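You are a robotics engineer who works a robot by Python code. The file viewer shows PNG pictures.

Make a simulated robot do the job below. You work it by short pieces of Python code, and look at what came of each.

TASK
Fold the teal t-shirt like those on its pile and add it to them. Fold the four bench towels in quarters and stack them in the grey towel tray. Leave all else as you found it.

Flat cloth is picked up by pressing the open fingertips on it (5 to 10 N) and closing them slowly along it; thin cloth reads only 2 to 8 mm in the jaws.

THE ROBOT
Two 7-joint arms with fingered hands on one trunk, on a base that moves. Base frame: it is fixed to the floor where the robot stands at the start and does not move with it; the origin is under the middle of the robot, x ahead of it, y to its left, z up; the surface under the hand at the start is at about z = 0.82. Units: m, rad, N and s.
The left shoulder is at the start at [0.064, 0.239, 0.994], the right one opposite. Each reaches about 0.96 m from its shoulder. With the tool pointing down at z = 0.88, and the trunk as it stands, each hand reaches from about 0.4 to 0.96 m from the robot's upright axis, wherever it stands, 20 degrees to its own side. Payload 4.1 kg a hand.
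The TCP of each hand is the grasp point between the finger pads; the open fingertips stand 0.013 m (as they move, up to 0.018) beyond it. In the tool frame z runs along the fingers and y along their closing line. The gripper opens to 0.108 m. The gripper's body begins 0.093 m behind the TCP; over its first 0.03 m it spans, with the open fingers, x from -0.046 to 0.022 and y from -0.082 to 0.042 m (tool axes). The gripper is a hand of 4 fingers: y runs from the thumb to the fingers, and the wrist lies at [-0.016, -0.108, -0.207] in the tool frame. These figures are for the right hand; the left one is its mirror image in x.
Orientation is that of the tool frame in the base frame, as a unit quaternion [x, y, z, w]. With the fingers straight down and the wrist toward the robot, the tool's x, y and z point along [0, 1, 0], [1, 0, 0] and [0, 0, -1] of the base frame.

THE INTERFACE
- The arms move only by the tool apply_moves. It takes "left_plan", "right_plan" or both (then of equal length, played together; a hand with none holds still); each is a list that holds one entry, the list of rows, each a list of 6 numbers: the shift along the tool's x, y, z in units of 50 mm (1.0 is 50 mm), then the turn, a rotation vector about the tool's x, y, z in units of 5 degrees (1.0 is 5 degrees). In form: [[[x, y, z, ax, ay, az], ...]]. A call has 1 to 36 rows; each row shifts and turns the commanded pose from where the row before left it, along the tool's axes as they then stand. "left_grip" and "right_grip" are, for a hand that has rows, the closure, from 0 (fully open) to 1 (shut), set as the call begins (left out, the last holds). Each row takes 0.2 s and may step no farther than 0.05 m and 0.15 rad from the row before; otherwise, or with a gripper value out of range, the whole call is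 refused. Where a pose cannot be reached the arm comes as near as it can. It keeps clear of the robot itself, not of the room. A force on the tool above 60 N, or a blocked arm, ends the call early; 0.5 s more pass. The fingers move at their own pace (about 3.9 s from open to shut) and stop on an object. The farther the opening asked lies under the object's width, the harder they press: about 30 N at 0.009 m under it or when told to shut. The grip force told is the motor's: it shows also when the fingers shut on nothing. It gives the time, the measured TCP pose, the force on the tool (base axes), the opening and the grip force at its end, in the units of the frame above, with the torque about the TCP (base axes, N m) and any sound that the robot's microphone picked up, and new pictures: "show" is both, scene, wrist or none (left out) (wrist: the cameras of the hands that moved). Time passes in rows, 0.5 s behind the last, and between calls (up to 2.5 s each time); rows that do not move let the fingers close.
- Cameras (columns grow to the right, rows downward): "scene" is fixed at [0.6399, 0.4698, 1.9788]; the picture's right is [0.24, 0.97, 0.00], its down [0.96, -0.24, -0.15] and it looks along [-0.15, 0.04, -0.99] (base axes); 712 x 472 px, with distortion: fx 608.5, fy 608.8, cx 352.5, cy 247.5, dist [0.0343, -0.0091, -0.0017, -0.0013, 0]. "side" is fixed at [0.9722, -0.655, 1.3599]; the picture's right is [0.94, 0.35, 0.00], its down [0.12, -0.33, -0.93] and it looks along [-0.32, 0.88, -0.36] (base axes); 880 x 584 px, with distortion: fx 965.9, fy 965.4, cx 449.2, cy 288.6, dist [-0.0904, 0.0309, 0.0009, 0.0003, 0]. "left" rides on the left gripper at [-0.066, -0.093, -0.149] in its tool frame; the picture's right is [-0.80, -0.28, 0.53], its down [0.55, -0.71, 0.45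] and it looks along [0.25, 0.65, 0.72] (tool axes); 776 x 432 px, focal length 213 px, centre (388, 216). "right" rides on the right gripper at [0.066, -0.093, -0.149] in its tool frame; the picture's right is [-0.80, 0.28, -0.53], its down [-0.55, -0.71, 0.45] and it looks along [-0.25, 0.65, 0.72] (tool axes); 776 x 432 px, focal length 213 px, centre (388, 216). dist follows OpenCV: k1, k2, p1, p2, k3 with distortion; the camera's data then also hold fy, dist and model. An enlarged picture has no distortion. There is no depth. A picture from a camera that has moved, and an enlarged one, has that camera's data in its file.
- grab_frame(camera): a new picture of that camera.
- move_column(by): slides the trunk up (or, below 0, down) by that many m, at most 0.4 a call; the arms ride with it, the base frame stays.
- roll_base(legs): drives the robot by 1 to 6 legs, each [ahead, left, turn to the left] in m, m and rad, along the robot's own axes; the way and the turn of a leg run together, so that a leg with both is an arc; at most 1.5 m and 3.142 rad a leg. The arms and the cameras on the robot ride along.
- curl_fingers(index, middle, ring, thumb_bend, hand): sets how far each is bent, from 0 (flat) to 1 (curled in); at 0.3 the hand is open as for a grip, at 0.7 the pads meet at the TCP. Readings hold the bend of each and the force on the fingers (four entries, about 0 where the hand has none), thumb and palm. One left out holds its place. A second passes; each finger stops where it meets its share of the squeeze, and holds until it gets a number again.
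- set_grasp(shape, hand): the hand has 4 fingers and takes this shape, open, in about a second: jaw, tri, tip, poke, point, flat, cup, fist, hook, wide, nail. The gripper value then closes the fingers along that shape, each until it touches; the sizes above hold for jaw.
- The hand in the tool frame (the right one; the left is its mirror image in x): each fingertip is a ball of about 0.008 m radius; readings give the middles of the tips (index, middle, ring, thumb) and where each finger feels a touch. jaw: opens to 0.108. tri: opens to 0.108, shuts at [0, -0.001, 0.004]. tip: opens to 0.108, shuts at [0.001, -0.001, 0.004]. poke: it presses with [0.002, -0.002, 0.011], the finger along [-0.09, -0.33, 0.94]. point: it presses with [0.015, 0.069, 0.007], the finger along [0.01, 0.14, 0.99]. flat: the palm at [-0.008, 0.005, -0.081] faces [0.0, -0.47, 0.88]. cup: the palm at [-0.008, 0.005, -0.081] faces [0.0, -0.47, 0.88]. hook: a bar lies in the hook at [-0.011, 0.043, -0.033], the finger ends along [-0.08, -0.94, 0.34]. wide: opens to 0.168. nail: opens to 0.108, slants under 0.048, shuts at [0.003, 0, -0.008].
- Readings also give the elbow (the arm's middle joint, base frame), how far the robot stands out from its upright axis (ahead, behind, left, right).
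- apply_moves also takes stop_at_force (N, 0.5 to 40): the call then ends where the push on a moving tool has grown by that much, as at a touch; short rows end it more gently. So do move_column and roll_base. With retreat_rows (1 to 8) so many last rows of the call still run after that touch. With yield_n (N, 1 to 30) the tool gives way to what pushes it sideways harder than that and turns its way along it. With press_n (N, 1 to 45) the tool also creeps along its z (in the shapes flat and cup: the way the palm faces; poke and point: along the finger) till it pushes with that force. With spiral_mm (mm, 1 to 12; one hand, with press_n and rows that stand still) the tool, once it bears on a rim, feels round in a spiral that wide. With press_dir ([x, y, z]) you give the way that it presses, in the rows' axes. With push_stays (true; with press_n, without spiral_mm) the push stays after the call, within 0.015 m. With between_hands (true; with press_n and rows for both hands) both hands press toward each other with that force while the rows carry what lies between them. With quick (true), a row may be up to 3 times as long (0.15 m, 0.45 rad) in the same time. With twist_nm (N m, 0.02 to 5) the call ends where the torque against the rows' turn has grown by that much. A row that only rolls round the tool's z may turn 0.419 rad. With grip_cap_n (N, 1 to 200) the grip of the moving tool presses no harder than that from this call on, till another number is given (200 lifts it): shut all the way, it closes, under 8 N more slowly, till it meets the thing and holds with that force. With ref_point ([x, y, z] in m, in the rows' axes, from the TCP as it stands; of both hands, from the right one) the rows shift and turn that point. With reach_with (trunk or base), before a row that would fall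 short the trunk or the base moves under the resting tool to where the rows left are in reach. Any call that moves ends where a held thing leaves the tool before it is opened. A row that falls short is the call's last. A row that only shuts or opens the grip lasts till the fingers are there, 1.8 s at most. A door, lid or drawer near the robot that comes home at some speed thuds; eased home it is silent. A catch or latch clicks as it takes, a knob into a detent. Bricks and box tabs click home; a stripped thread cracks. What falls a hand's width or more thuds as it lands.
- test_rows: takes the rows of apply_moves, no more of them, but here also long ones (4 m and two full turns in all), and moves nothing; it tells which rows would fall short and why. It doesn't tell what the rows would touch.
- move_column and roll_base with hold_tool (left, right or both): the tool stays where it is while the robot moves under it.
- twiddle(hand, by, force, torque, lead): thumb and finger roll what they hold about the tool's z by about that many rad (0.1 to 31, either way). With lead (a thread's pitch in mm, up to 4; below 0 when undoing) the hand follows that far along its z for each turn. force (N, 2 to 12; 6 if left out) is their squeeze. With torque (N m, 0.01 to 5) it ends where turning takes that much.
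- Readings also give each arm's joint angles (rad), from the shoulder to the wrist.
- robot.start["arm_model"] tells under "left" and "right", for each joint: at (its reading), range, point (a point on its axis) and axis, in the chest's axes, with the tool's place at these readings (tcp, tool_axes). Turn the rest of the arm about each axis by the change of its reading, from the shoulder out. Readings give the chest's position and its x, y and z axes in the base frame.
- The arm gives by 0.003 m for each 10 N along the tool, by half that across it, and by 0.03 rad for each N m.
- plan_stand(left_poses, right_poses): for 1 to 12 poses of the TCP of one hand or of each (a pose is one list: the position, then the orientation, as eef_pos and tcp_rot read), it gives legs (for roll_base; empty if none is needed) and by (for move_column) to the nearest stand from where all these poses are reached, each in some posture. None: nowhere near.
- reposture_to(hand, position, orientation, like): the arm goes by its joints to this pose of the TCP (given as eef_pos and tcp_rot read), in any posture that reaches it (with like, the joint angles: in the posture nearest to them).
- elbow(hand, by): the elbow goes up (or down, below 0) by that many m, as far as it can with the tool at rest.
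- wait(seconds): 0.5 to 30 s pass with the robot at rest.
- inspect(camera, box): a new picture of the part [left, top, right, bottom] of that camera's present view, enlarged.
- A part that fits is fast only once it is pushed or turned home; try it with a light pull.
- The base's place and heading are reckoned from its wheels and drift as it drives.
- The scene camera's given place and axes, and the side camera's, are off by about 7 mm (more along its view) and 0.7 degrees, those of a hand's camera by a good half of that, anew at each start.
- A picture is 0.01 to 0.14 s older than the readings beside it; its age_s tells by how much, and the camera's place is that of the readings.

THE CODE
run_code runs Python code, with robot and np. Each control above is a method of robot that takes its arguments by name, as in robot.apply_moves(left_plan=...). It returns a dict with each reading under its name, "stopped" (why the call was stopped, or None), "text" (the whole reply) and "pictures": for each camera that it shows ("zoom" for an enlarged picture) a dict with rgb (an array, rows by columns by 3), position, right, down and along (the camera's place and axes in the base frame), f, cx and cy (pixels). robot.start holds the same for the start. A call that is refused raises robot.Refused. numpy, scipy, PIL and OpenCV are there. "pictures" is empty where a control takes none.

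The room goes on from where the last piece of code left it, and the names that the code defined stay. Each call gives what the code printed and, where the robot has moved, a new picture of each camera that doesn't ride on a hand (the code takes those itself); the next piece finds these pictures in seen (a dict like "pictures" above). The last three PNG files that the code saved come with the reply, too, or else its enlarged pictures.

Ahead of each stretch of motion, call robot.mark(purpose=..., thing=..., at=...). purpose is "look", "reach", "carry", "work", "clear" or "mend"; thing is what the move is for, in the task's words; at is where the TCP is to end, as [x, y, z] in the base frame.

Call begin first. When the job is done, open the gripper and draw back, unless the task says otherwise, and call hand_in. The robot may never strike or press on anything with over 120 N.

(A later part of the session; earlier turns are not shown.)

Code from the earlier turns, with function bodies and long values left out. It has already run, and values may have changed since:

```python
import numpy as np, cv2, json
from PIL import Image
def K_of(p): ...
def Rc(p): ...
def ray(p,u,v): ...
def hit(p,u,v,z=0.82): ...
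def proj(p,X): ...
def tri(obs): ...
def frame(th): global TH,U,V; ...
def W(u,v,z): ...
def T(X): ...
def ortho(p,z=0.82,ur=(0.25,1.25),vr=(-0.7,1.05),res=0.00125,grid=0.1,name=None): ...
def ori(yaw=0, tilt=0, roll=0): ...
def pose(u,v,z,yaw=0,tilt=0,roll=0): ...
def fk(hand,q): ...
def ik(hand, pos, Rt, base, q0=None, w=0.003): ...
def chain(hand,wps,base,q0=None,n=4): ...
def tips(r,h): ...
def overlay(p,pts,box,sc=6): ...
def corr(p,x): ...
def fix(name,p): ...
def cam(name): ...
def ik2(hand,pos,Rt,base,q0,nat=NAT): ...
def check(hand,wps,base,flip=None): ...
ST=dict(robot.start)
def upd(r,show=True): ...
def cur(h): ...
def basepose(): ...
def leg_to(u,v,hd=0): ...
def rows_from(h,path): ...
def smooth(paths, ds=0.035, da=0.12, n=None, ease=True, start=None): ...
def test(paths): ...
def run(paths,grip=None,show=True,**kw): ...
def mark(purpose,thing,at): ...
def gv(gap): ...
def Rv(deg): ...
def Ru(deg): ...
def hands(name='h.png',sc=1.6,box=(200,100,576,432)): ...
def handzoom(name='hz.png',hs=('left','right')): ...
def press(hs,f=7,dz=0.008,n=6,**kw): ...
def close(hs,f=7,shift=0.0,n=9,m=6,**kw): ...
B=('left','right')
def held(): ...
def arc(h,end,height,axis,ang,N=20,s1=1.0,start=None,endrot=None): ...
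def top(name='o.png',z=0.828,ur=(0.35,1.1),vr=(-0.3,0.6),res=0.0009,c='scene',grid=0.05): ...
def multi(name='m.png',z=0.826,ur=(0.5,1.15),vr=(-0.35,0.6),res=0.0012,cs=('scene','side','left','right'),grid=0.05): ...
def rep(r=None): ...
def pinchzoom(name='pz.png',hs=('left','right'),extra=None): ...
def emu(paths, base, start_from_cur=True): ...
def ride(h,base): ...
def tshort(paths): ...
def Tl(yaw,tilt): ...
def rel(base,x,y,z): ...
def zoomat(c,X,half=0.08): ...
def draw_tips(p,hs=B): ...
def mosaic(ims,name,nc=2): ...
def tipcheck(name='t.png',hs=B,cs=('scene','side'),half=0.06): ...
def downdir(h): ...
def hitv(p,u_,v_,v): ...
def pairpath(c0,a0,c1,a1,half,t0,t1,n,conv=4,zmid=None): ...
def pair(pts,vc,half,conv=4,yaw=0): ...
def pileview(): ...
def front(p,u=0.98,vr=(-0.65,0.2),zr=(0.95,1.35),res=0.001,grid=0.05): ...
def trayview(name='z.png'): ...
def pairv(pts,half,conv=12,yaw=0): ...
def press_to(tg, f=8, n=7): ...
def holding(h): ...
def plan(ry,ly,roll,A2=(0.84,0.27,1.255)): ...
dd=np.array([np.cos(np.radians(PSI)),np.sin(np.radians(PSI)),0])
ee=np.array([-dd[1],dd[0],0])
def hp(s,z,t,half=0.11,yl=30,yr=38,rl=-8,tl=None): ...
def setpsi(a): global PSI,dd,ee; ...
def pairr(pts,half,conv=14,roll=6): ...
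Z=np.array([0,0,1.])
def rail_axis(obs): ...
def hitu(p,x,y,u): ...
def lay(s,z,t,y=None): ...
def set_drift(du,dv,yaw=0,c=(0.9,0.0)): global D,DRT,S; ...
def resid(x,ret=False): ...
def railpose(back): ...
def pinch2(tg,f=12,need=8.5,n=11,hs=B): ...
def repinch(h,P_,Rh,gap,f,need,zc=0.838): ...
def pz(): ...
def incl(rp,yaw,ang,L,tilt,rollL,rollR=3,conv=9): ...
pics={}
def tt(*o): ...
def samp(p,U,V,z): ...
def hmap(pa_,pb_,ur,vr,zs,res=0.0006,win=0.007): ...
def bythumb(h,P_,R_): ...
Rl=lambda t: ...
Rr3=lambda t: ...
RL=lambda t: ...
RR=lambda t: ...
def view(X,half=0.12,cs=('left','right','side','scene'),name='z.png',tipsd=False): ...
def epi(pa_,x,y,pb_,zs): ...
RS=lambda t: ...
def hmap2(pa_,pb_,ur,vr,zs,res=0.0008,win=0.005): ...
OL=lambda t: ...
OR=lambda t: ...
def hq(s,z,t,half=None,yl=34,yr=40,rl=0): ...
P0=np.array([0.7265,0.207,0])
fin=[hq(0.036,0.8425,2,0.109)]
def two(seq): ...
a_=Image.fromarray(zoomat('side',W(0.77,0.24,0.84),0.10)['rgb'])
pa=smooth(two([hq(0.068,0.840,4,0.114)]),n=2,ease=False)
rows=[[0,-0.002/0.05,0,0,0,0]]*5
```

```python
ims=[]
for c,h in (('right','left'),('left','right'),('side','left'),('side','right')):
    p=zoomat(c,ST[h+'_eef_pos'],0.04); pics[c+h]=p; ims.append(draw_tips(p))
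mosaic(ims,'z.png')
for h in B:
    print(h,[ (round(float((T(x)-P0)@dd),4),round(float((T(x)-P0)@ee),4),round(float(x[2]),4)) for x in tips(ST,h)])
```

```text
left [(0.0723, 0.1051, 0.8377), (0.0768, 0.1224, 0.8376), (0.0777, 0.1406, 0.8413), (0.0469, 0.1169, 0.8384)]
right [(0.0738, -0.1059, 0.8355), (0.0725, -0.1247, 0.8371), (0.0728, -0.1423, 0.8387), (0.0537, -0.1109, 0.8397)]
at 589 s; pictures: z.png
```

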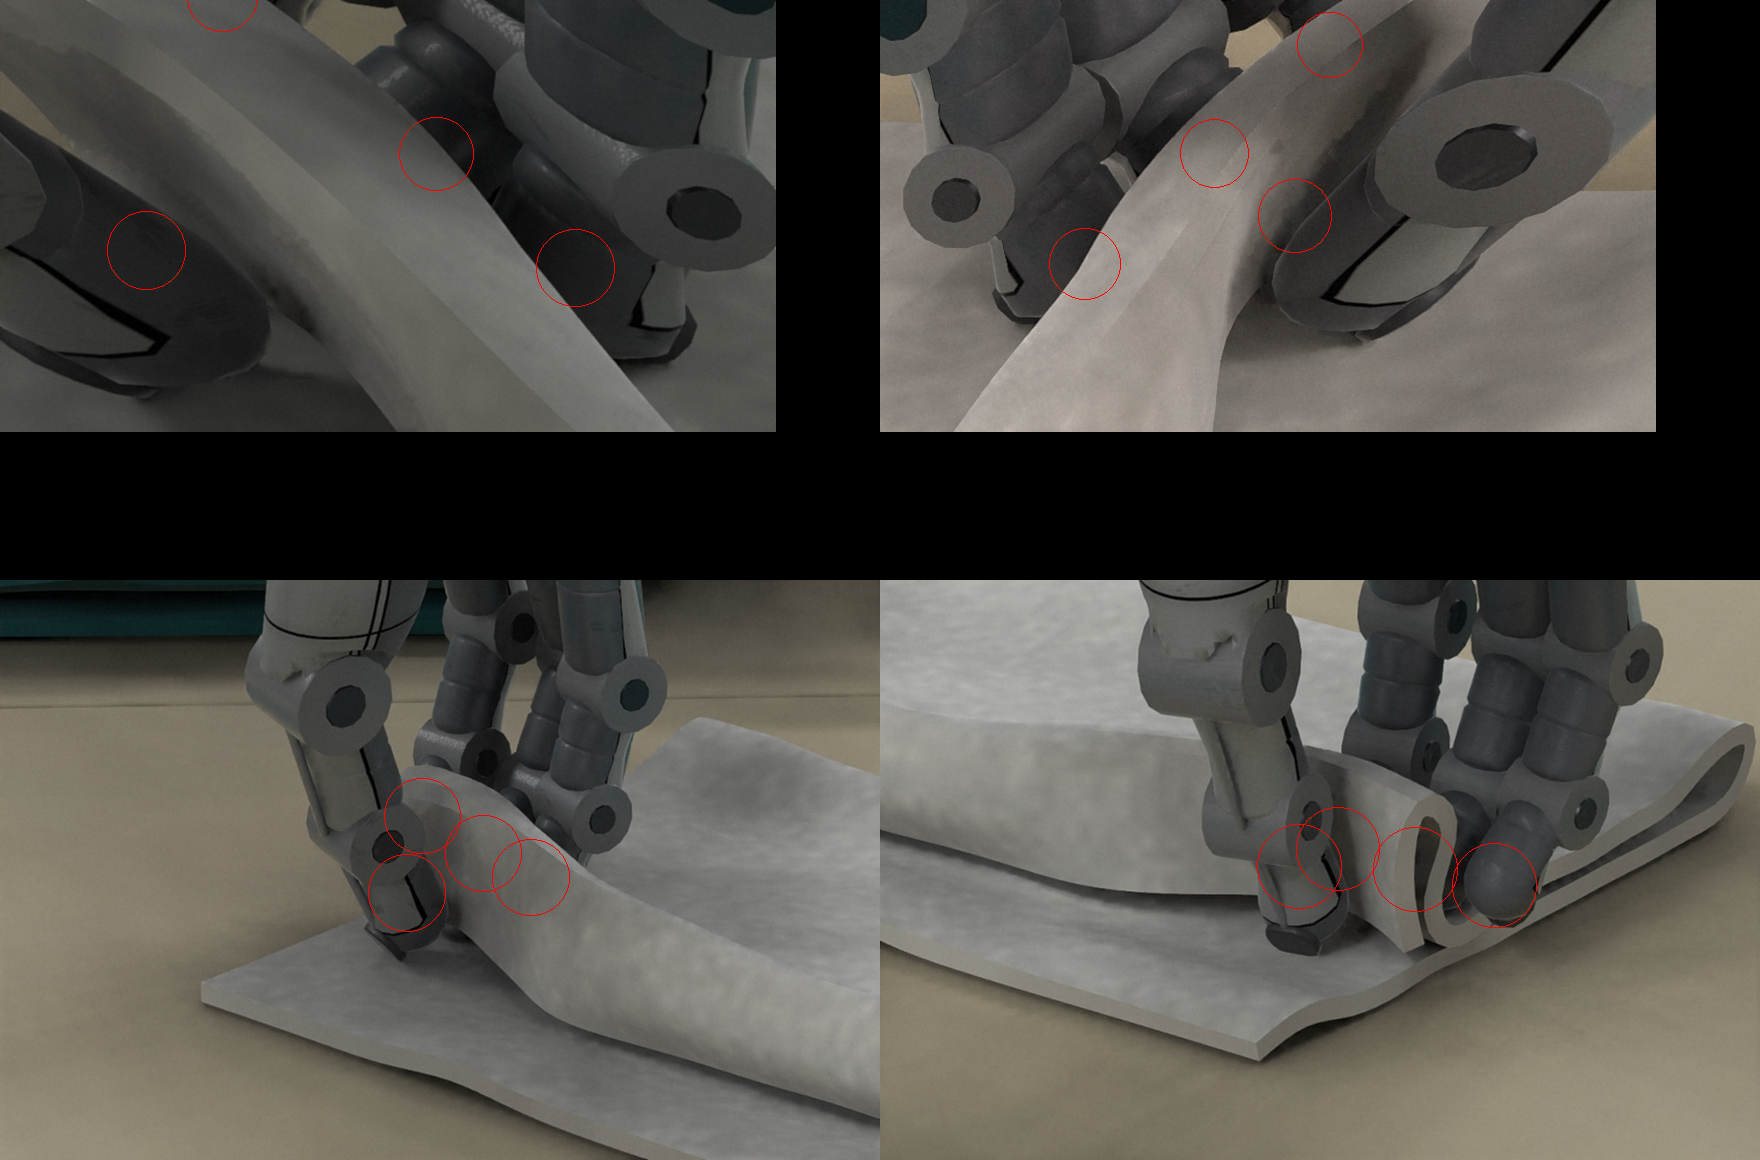

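```python
TT={'left':np.array([0.0028,-0.0255,0.003]),'right':np.array([-0.0015,-0.0255,0.003])}
def th(d,z,t=12,e=0.112):
    out=[]
    for h,sg,y in (('left',1,36),('right',-1,42)):
        R_=ori(y,t,0);c=P0+d*dd+sg*e*ee+z*Z
        out.append((c-T(R_.apply(TT[h])),R_))
    return out
pa=smooth(two([th(0.04,0.849,6),th(0.044,0.855,10),th(0.062,0.856,13),th(0.078,0.852,14),th(0.083,0.847,14)]),ds=0.008,ease=False)
if tshort(pa):
    mark('mend','white towel',tuple(P0+0.035*dd+0.843*Z))
    run(pa,grip={h:gv(0.035) for h in B})
    ims=[]
    for c,h in (('right','left'),('left','right'),('side','left'),('side','right')):
        p=zoomat(c,tips(ST,h)[3],0.05); pics[c+h]=p; ims.append(Image.fromarray(p['rgb']))
    mosaic(ims,'z.png')
    for h in B: print(h,[ (round(float((T(x)-P0)@dd),4),round(float((T(x)-P0)@ee),4),round(float(x[2]),4)) for x in tips(ST,h)])
```

```text
10 every row is in reach
t 591.2 stopped None
  l [0.73   0.3575 0.8554] F [-1.4 -0.4  3.7] gap 0.0333 sep 0.0508 0.0504 lowtip 0.8386 elb [0.6  0.56 1.23] q [ 1.1  0.3 -2.   1.6  0.5 -1.7  2.7]
  r [0.8813 0.2008 0.8557] F [-2.1  0.5  1.8] gap 0.0341 sep 0.0509 0.0511 lowtip 0.8383 elb [ 0.48 -0.07  1.13] q [ 0.6  0.5 -1.   1.3  0.8 -0.4  0.1]
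left [(0.1299, 0.0936, 0.8574), (0.1323, 0.1133, 0.8572), (0.1347, 0.1311, 0.8622), (0.0823, 0.1115, 0.8466)]
right [(0.1331, -0.1031, 0.8576), (0.1329, -0.1221, 0.8573), (0.1321, -0.1405, 0.8621), (0.0832, -0.1129, 0.8463)]
at 591 s; pictures: scene, side, z.png
```

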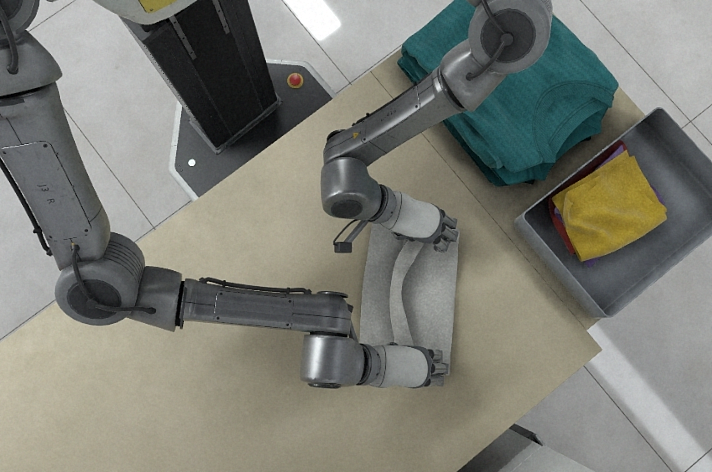

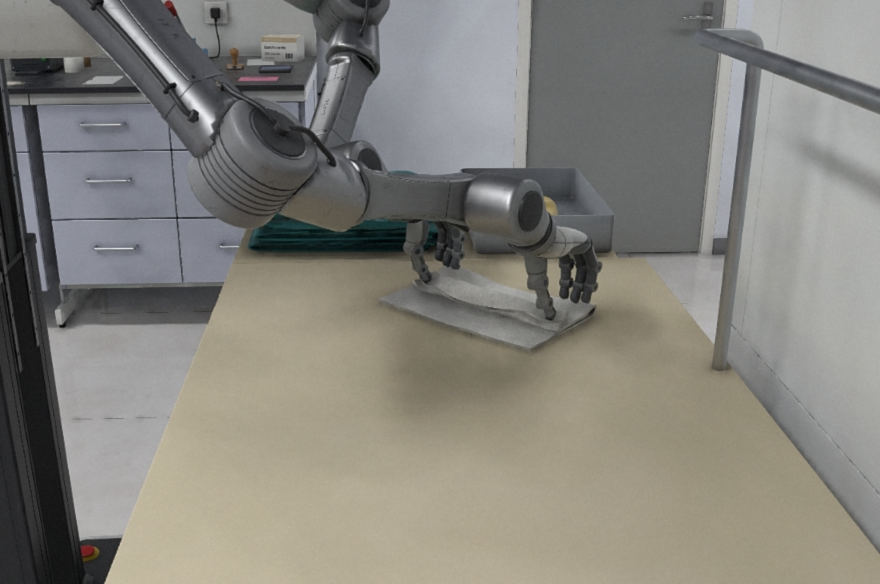

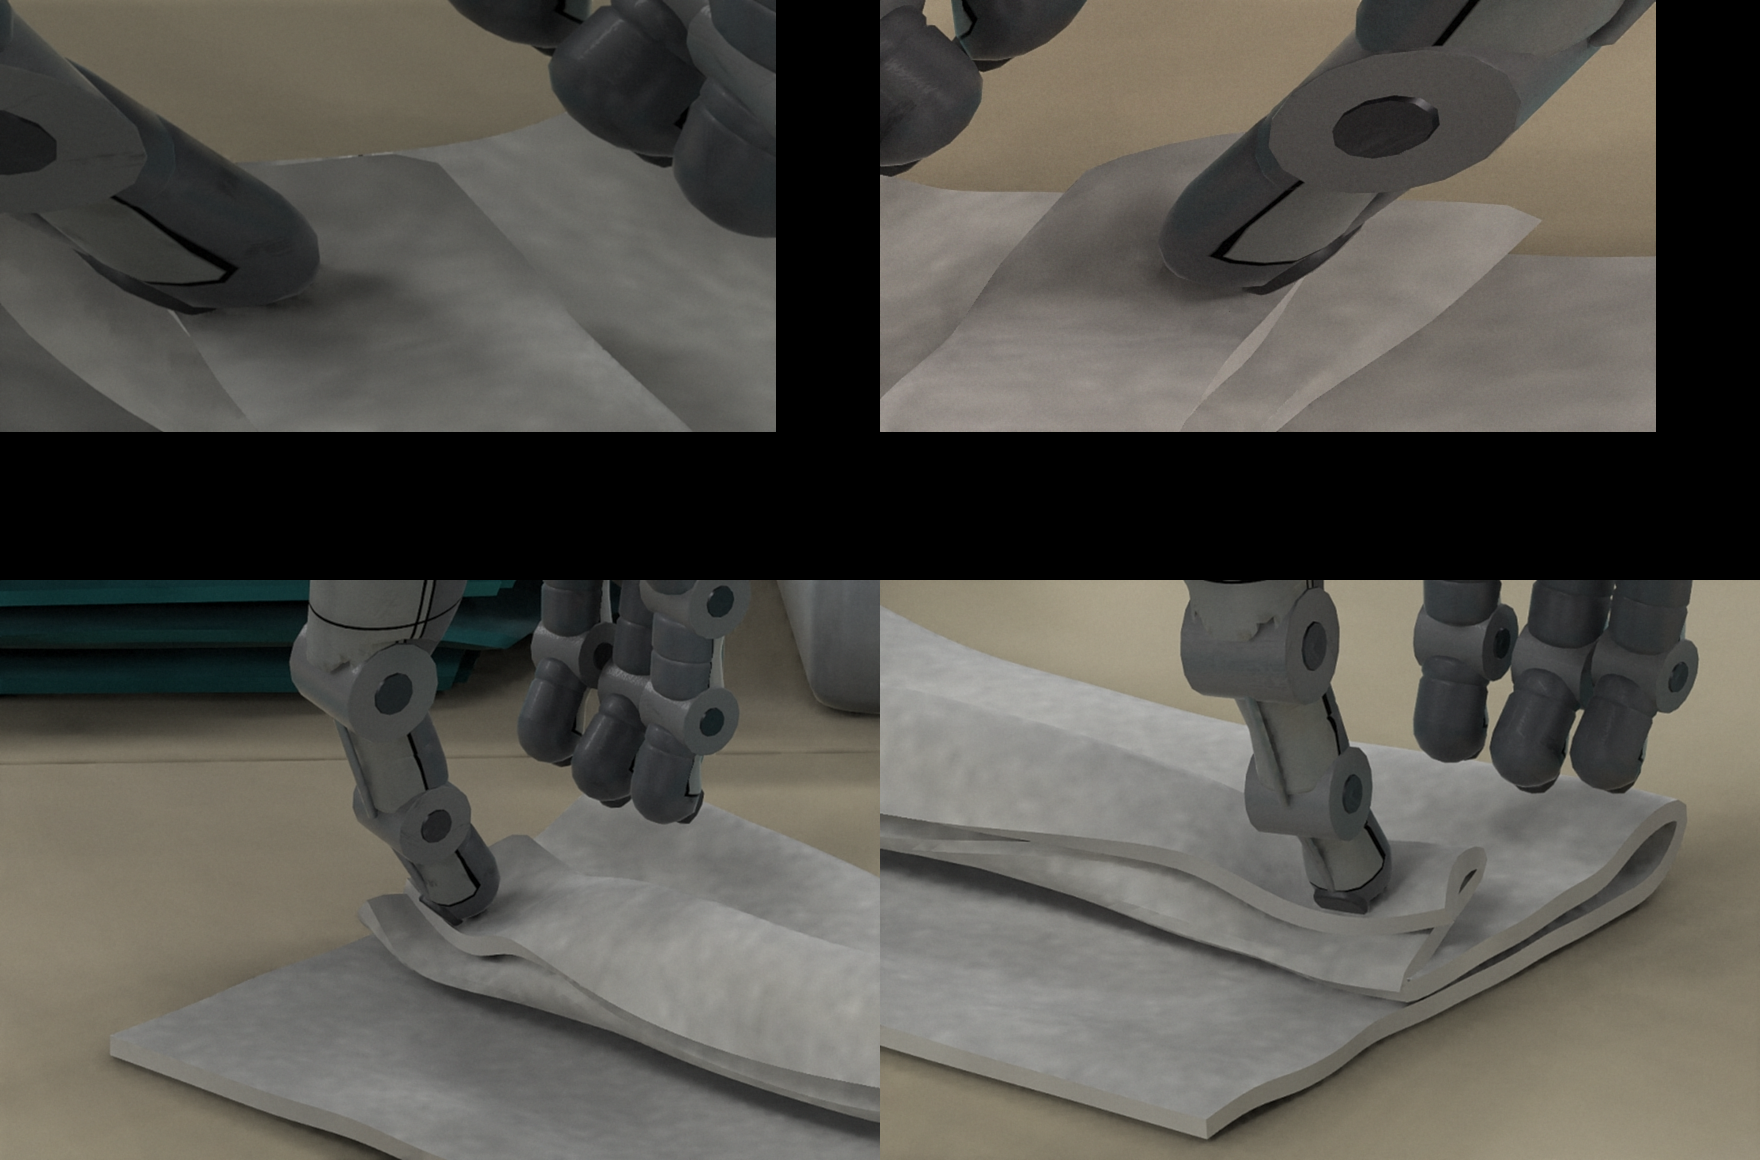

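```python
pa=smooth(two([th(0.07,0.846,12),th(0.055,0.843,10),th(0.04,0.840,9)]),ds=0.008,ease=False)
def look4(half=0.05):
    ims=[]
    for c,h in (('right','left'),('left','right'),('side','left'),('side','right')):
        p=zoomat(c,tips(ST,h)[3],half); pics[c+h]=p; ims.append(Image.fromarray(p['rgb']))
    mosaic(ims,'z.png')
    for h in B: print(h,[ (round(float((T(x)-P0)@dd),4),round(float((T(x)-P0)@ee),4),round(float(x[2]),4)) for x in tips(ST,h)])
run(pa);look4(0.06)
```

```text
t 593.2 stopped None
  l [0.6989 0.3274 0.8469] F [ 1.7 -0.4  2.6] gap 0.0359 sep 0.0508 0.0504 lowtip 0.8323 elb [0.6  0.55 1.22] q [ 1.1  0.2 -2.   1.6  0.6 -1.7  2.7]
  r [0.8499 0.171  0.847 ] F [ 1.6 -0.4  1.3] gap 0.0351 sep 0.0509 0.0511 lowtip 0.8315 elb [ 0.46 -0.09  1.13] q [ 0.6  0.6 -1.   1.4  0.7 -0.5  0.1]
left [(0.0868, 0.0935, 0.8467), (0.089, 0.1132, 0.8465), (0.0917, 0.131, 0.8514), (0.0383, 0.111, 0.8403)]
right [(0.09, -0.1031, 0.8468), (0.0896, -0.1221, 0.8467), (0.089, -0.1405, 0.8518), (0.0393, -0.1125, 0.8395)]
at 593 s; pictures: scene, side, z.png
```

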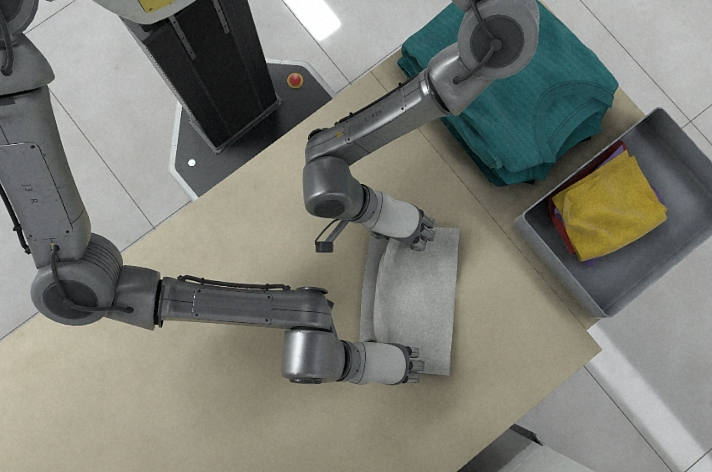

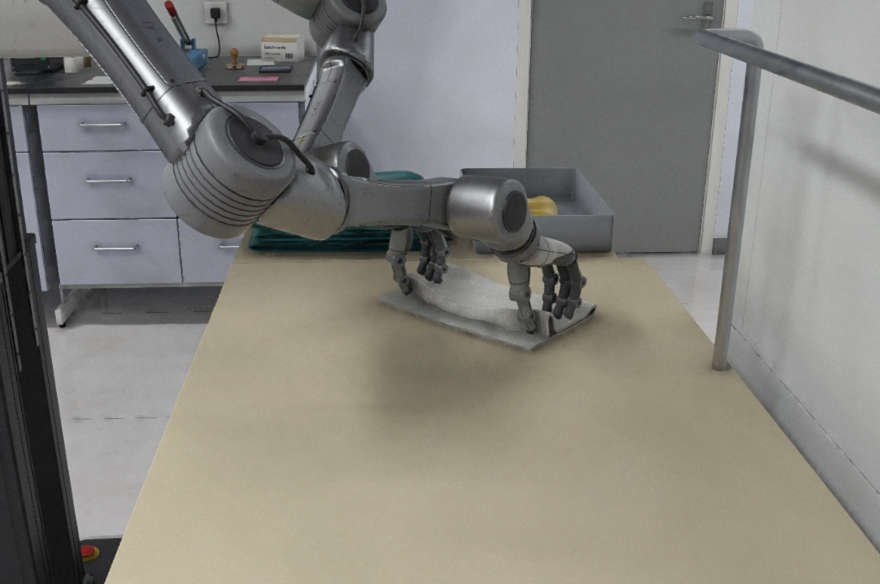

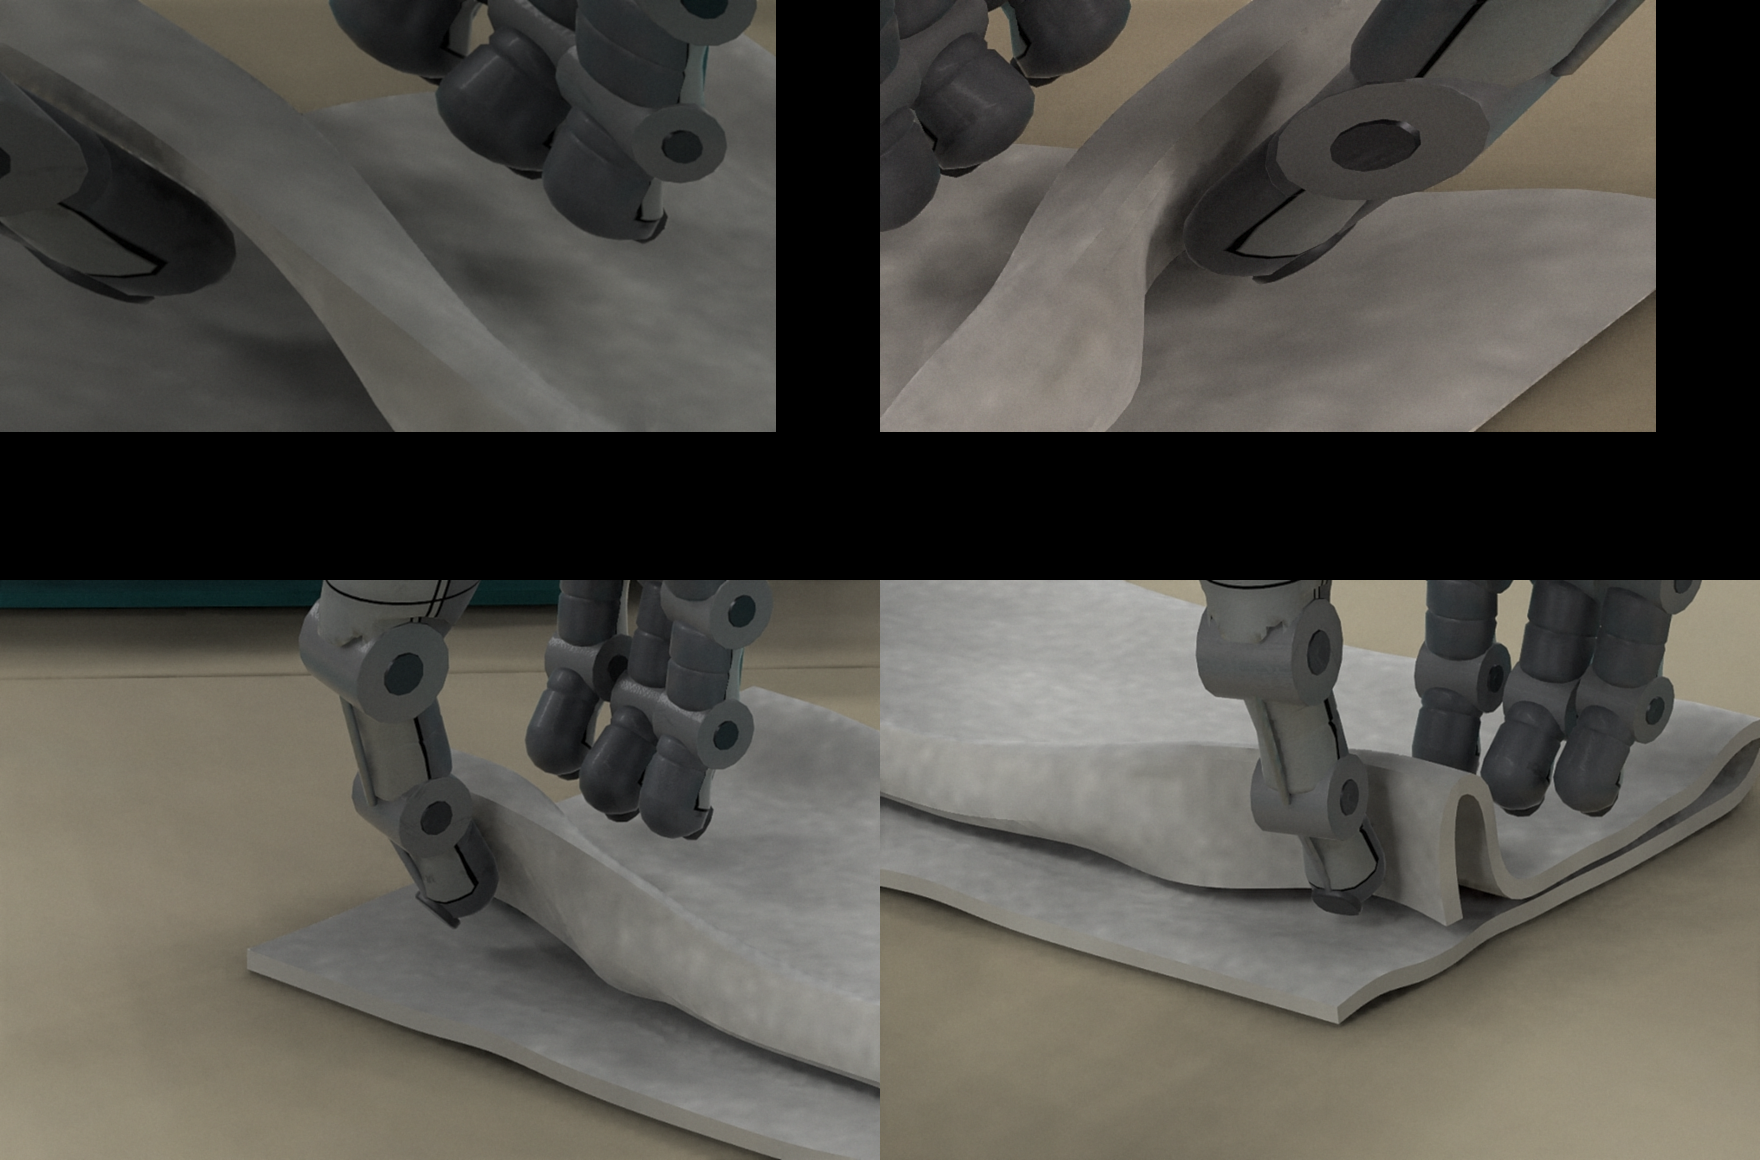

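```python
pa=smooth(two([th(0.035,0.853,11),th(0.044,0.8625,13),th(0.062,0.862,14),th(0.081,0.855,14),th(0.089,0.847,13)]),ds=0.009,ease=False)
if tshort(pa):
    run(pa);look4(0.05)
```

```text
10 every row is in reach
t 595.7 stopped None
  l [0.7359 0.3618 0.8564] F [-0.9 -1.   4.4] gap 0.0356 sep 0.0508 0.0504 lowtip 0.8400 elb [0.6  0.56 1.23] q [ 1.2  0.3 -2.   1.6  0.5 -1.7  2.7]
  r [0.8857 0.2048 0.8561] F [-1.1 -0.3  2.9] gap 0.0354 sep 0.0509 0.0511 lowtip 0.8391 elb [ 0.49 -0.06  1.13] q [ 0.6  0.5 -1.   1.3  0.8 -0.5  0.1]
left [(0.1373, 0.0928, 0.858), (0.1396, 0.1124, 0.8578), (0.142, 0.1303, 0.8627), (0.0894, 0.1105, 0.848)]
right [(0.1392, -0.1033, 0.8574), (0.1389, -0.1223, 0.8573), (0.138, -0.1407, 0.8623), (0.089, -0.1128, 0.8471)]
at 596 s; pictures: scene, side, z.png
```

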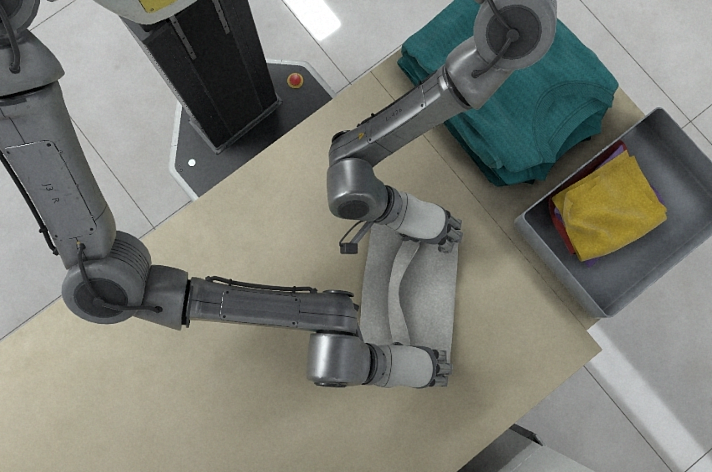

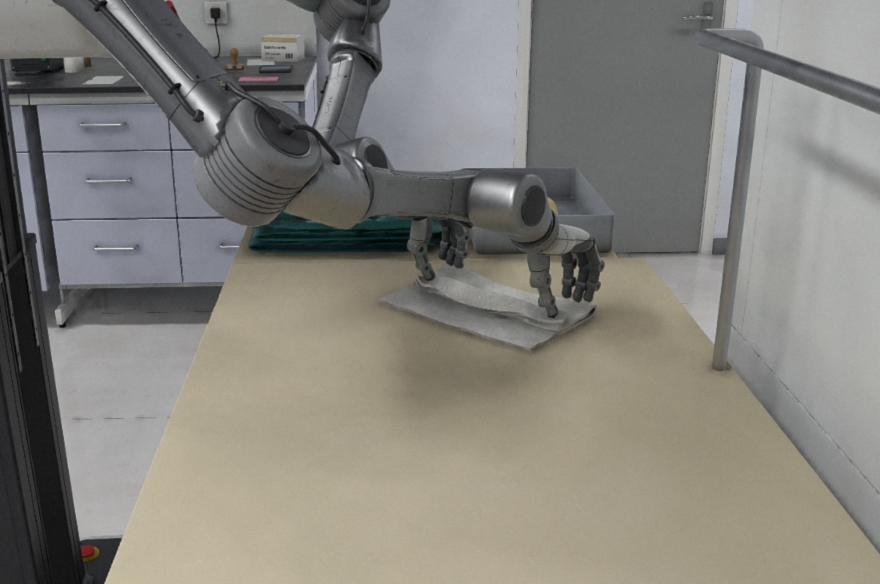

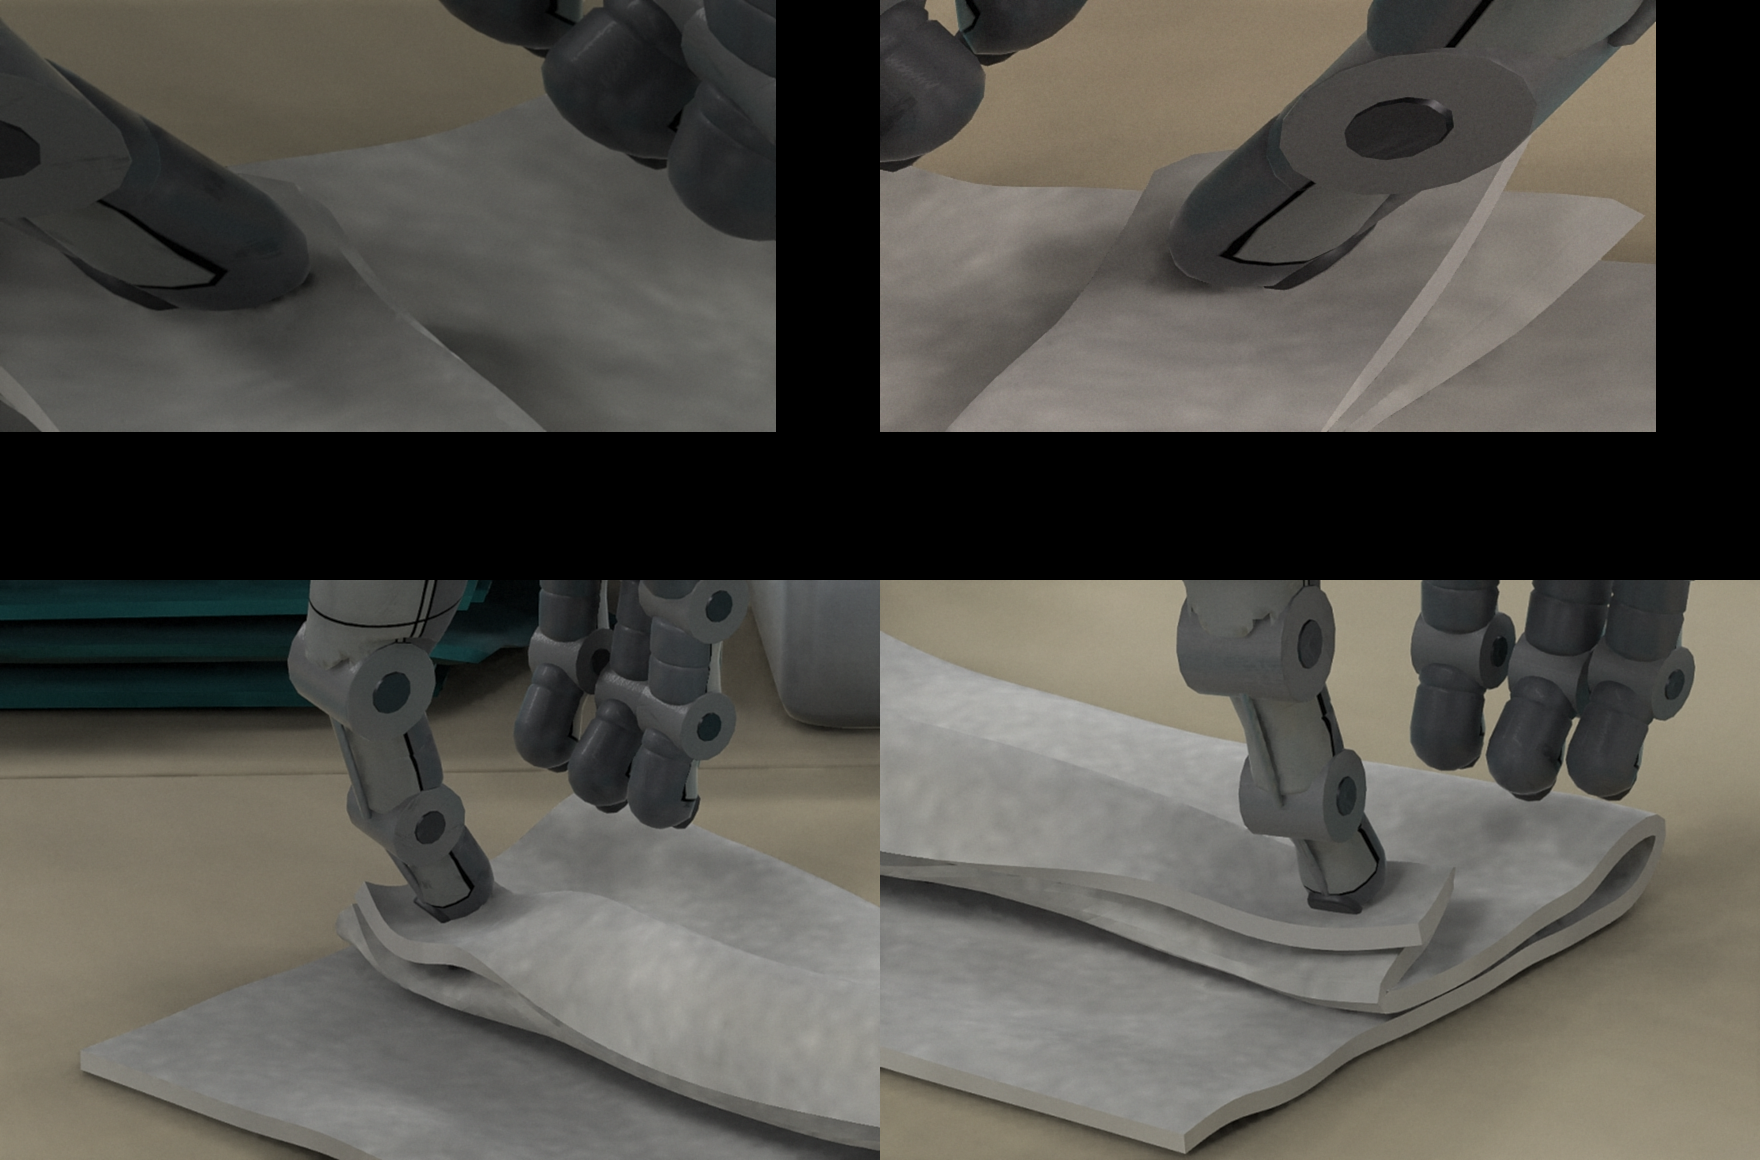

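```python
pa=smooth(two([th(0.086,0.844,12),th(0.065,0.8435,11),th(0.045,0.842,10)]),ds=0.008,ease=False)
run(pa);look4(0.06)
```

```text
t 597.6 stopped None
  l [0.7026 0.331  0.8492] F [-0.3 -0.7  2.5] gap 0.0361 sep 0.0508 0.0504 lowtip 0.8340 elb [0.6  0.55 1.22] q [ 1.1  0.2 -2.   1.6  0.6 -1.7  2.7]
  r [0.8535 0.175  0.8496] F [2.9 2.8 3.8] gap 0.0351 sep 0.0498 0.0500 lowtip 0.8338 elb [ 0.47 -0.09  1.13] q [ 0.6  0.6 -1.   1.4  0.8 -0.5  0.1]
left [(0.0919, 0.0934, 0.8496), (0.0942, 0.1131, 0.8494), (0.0969, 0.1309, 0.8543), (0.0436, 0.1112, 0.842)]
right [(0.0953, -0.1026, 0.8498), (0.095, -0.1216, 0.8496), (0.0943, -0.14, 0.8545), (0.0459, -0.1117, 0.8418)]
at 598 s; pictures: scene, side, z.png
```

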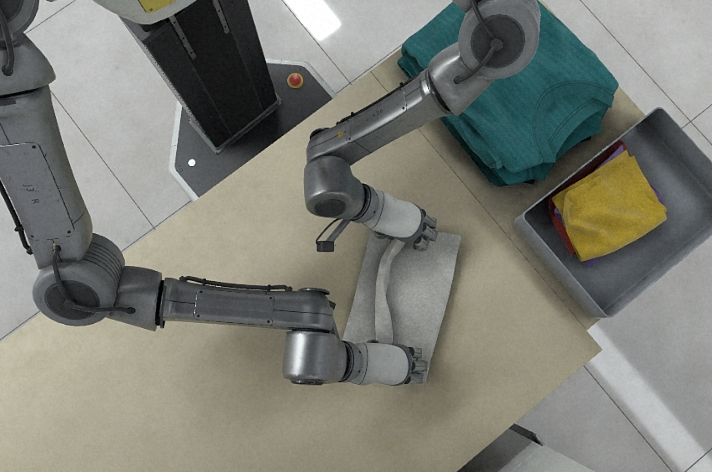

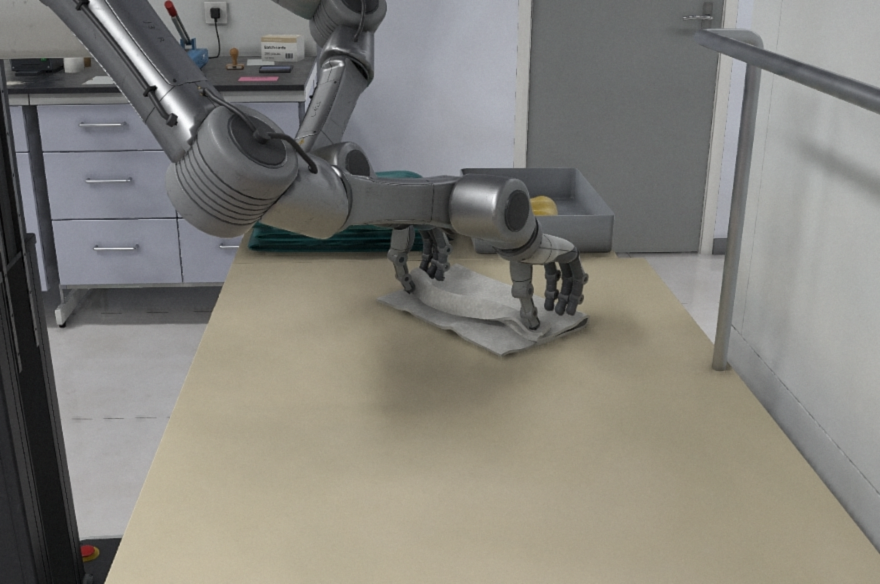

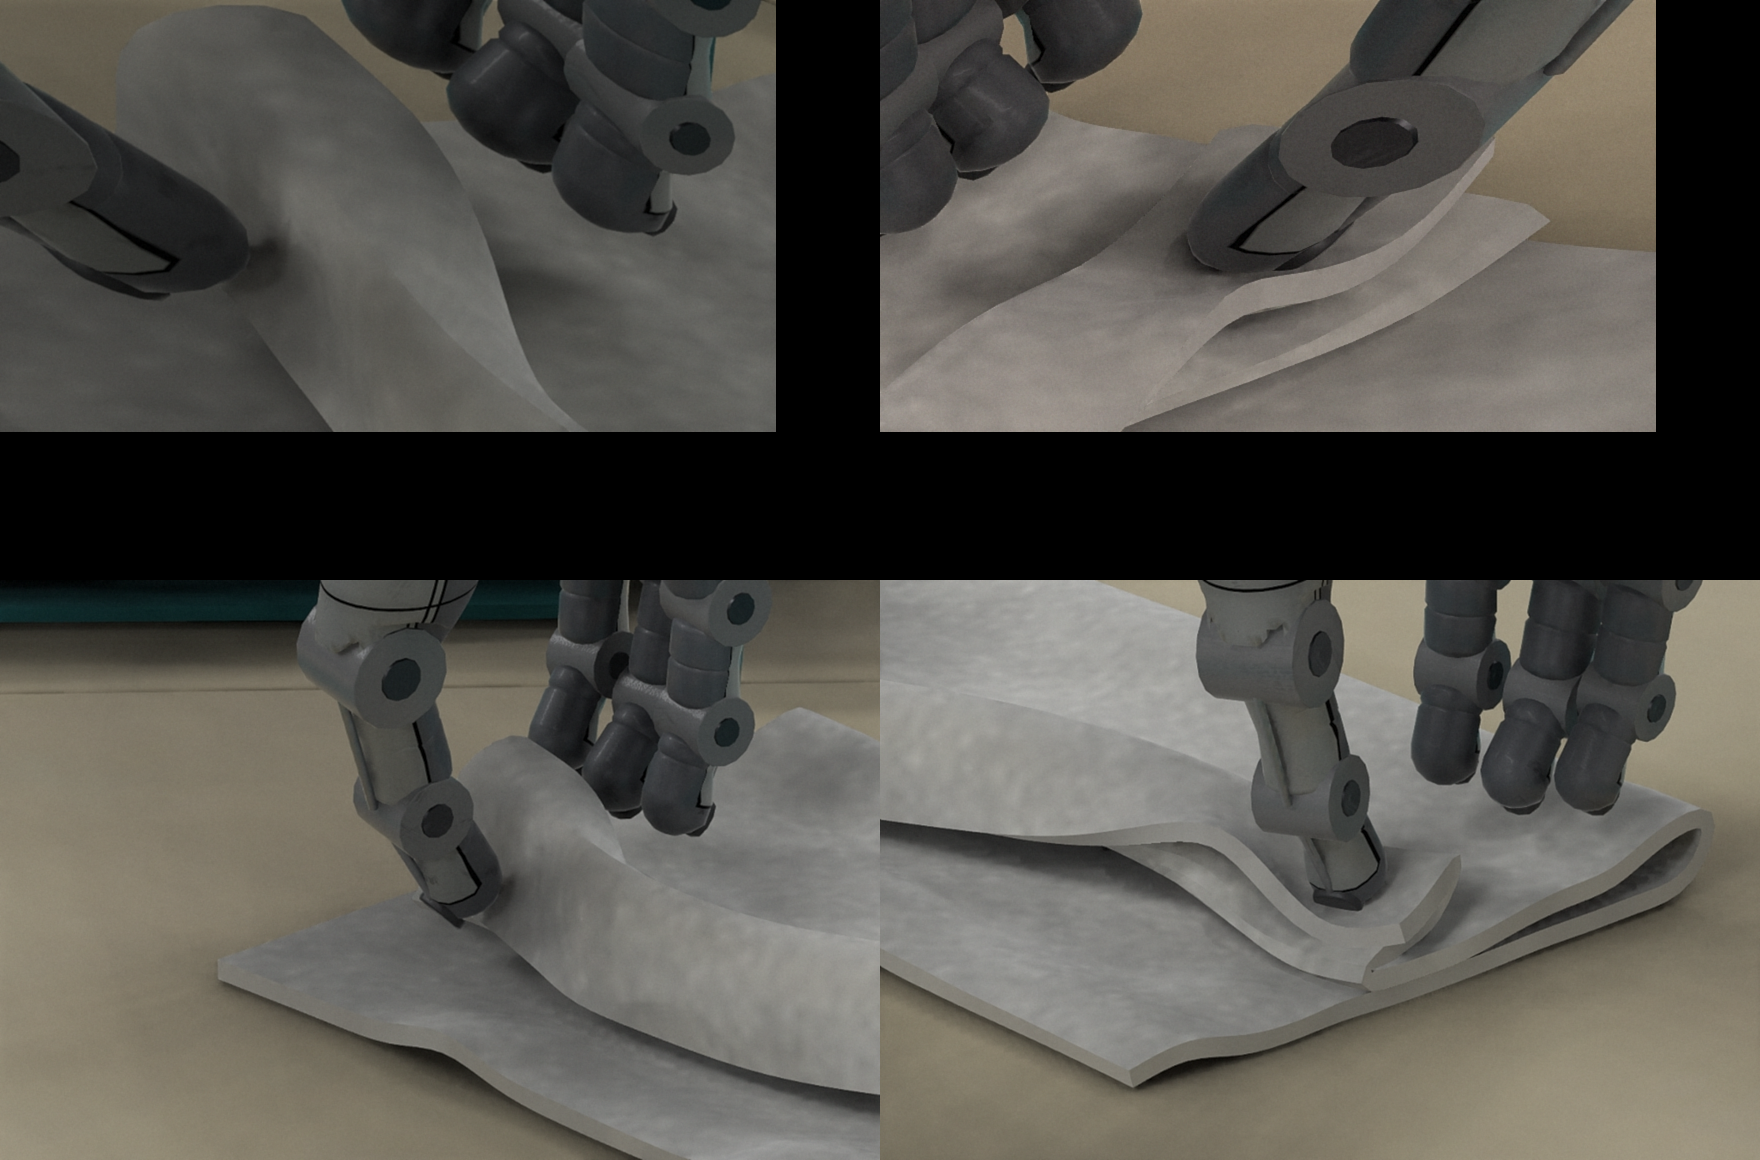

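```python
def bytips(h,dF,e,zF,zT,sep,yaw):
    # pose that puts the two finger tips at (dF,e,zF) and the thumb tip sep nearer at height zT
    t=np.degrees(np.arcsin((zF-zT+0.001)/sep));R_=ori(yaw,t,0)
    c=P0+dF*dd+e*ee+zF*Z
    return (c-T(R_.apply(np.array([0,sep/2,0.004]))),R_)
pr,Rr_=cur('right')
wl=[th(0.050,0.853,6)[0],bytips('left',0.107,0.105,0.855,0.853,0.0505,38),bytips('left',0.107,0.105,0.8355,0.8385,0.0505,38)]
wr=[th(0.0455,0.8425,6)[1],th(0.0455,0.8425,0)[1],bytips('right',0.095,-0.1125,0.8355,0.8428,0.0505,40)]
pa=smooth({'left':wl,'right':wr},ds=0.008,da=0.07,ease=False)
if tshort(pa):
    run(pa);look4(0.06)
```

```text
6 every row is in reach
t 599.2 stopped None
  l [0.7119 0.3417 0.8411] F [0.4 0.7 4.6] gap 0.0364 sep 0.0508 0.0504 lowtip 0.8278 elb [0.6  0.59 1.23] q [ 1.1  0.3 -1.9  1.7  0.6 -1.5  2.6]
  r [0.8543 0.1756 0.8431] F [3.2 1.2 2.9] gap 0.0364 sep 0.0519 0.0521 lowtip 0.8274 elb [ 0.52 -0.06  1.15] q [ 0.7  0.5 -1.   1.3  0.8 -0.8  0.2]
left [(0.106, 0.0957, 0.836), (0.1075, 0.1154, 0.8358), (0.1106, 0.1332, 0.8406), (0.0566, 0.1117, 0.8396)]
right [(0.0955, -0.1035, 0.8356), (0.0944, -0.1225, 0.8354), (0.0947, -0.1409, 0.8401), (0.0435, -0.1114, 0.8432)]
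at 599 s; pictures: scene, side, z.png
```

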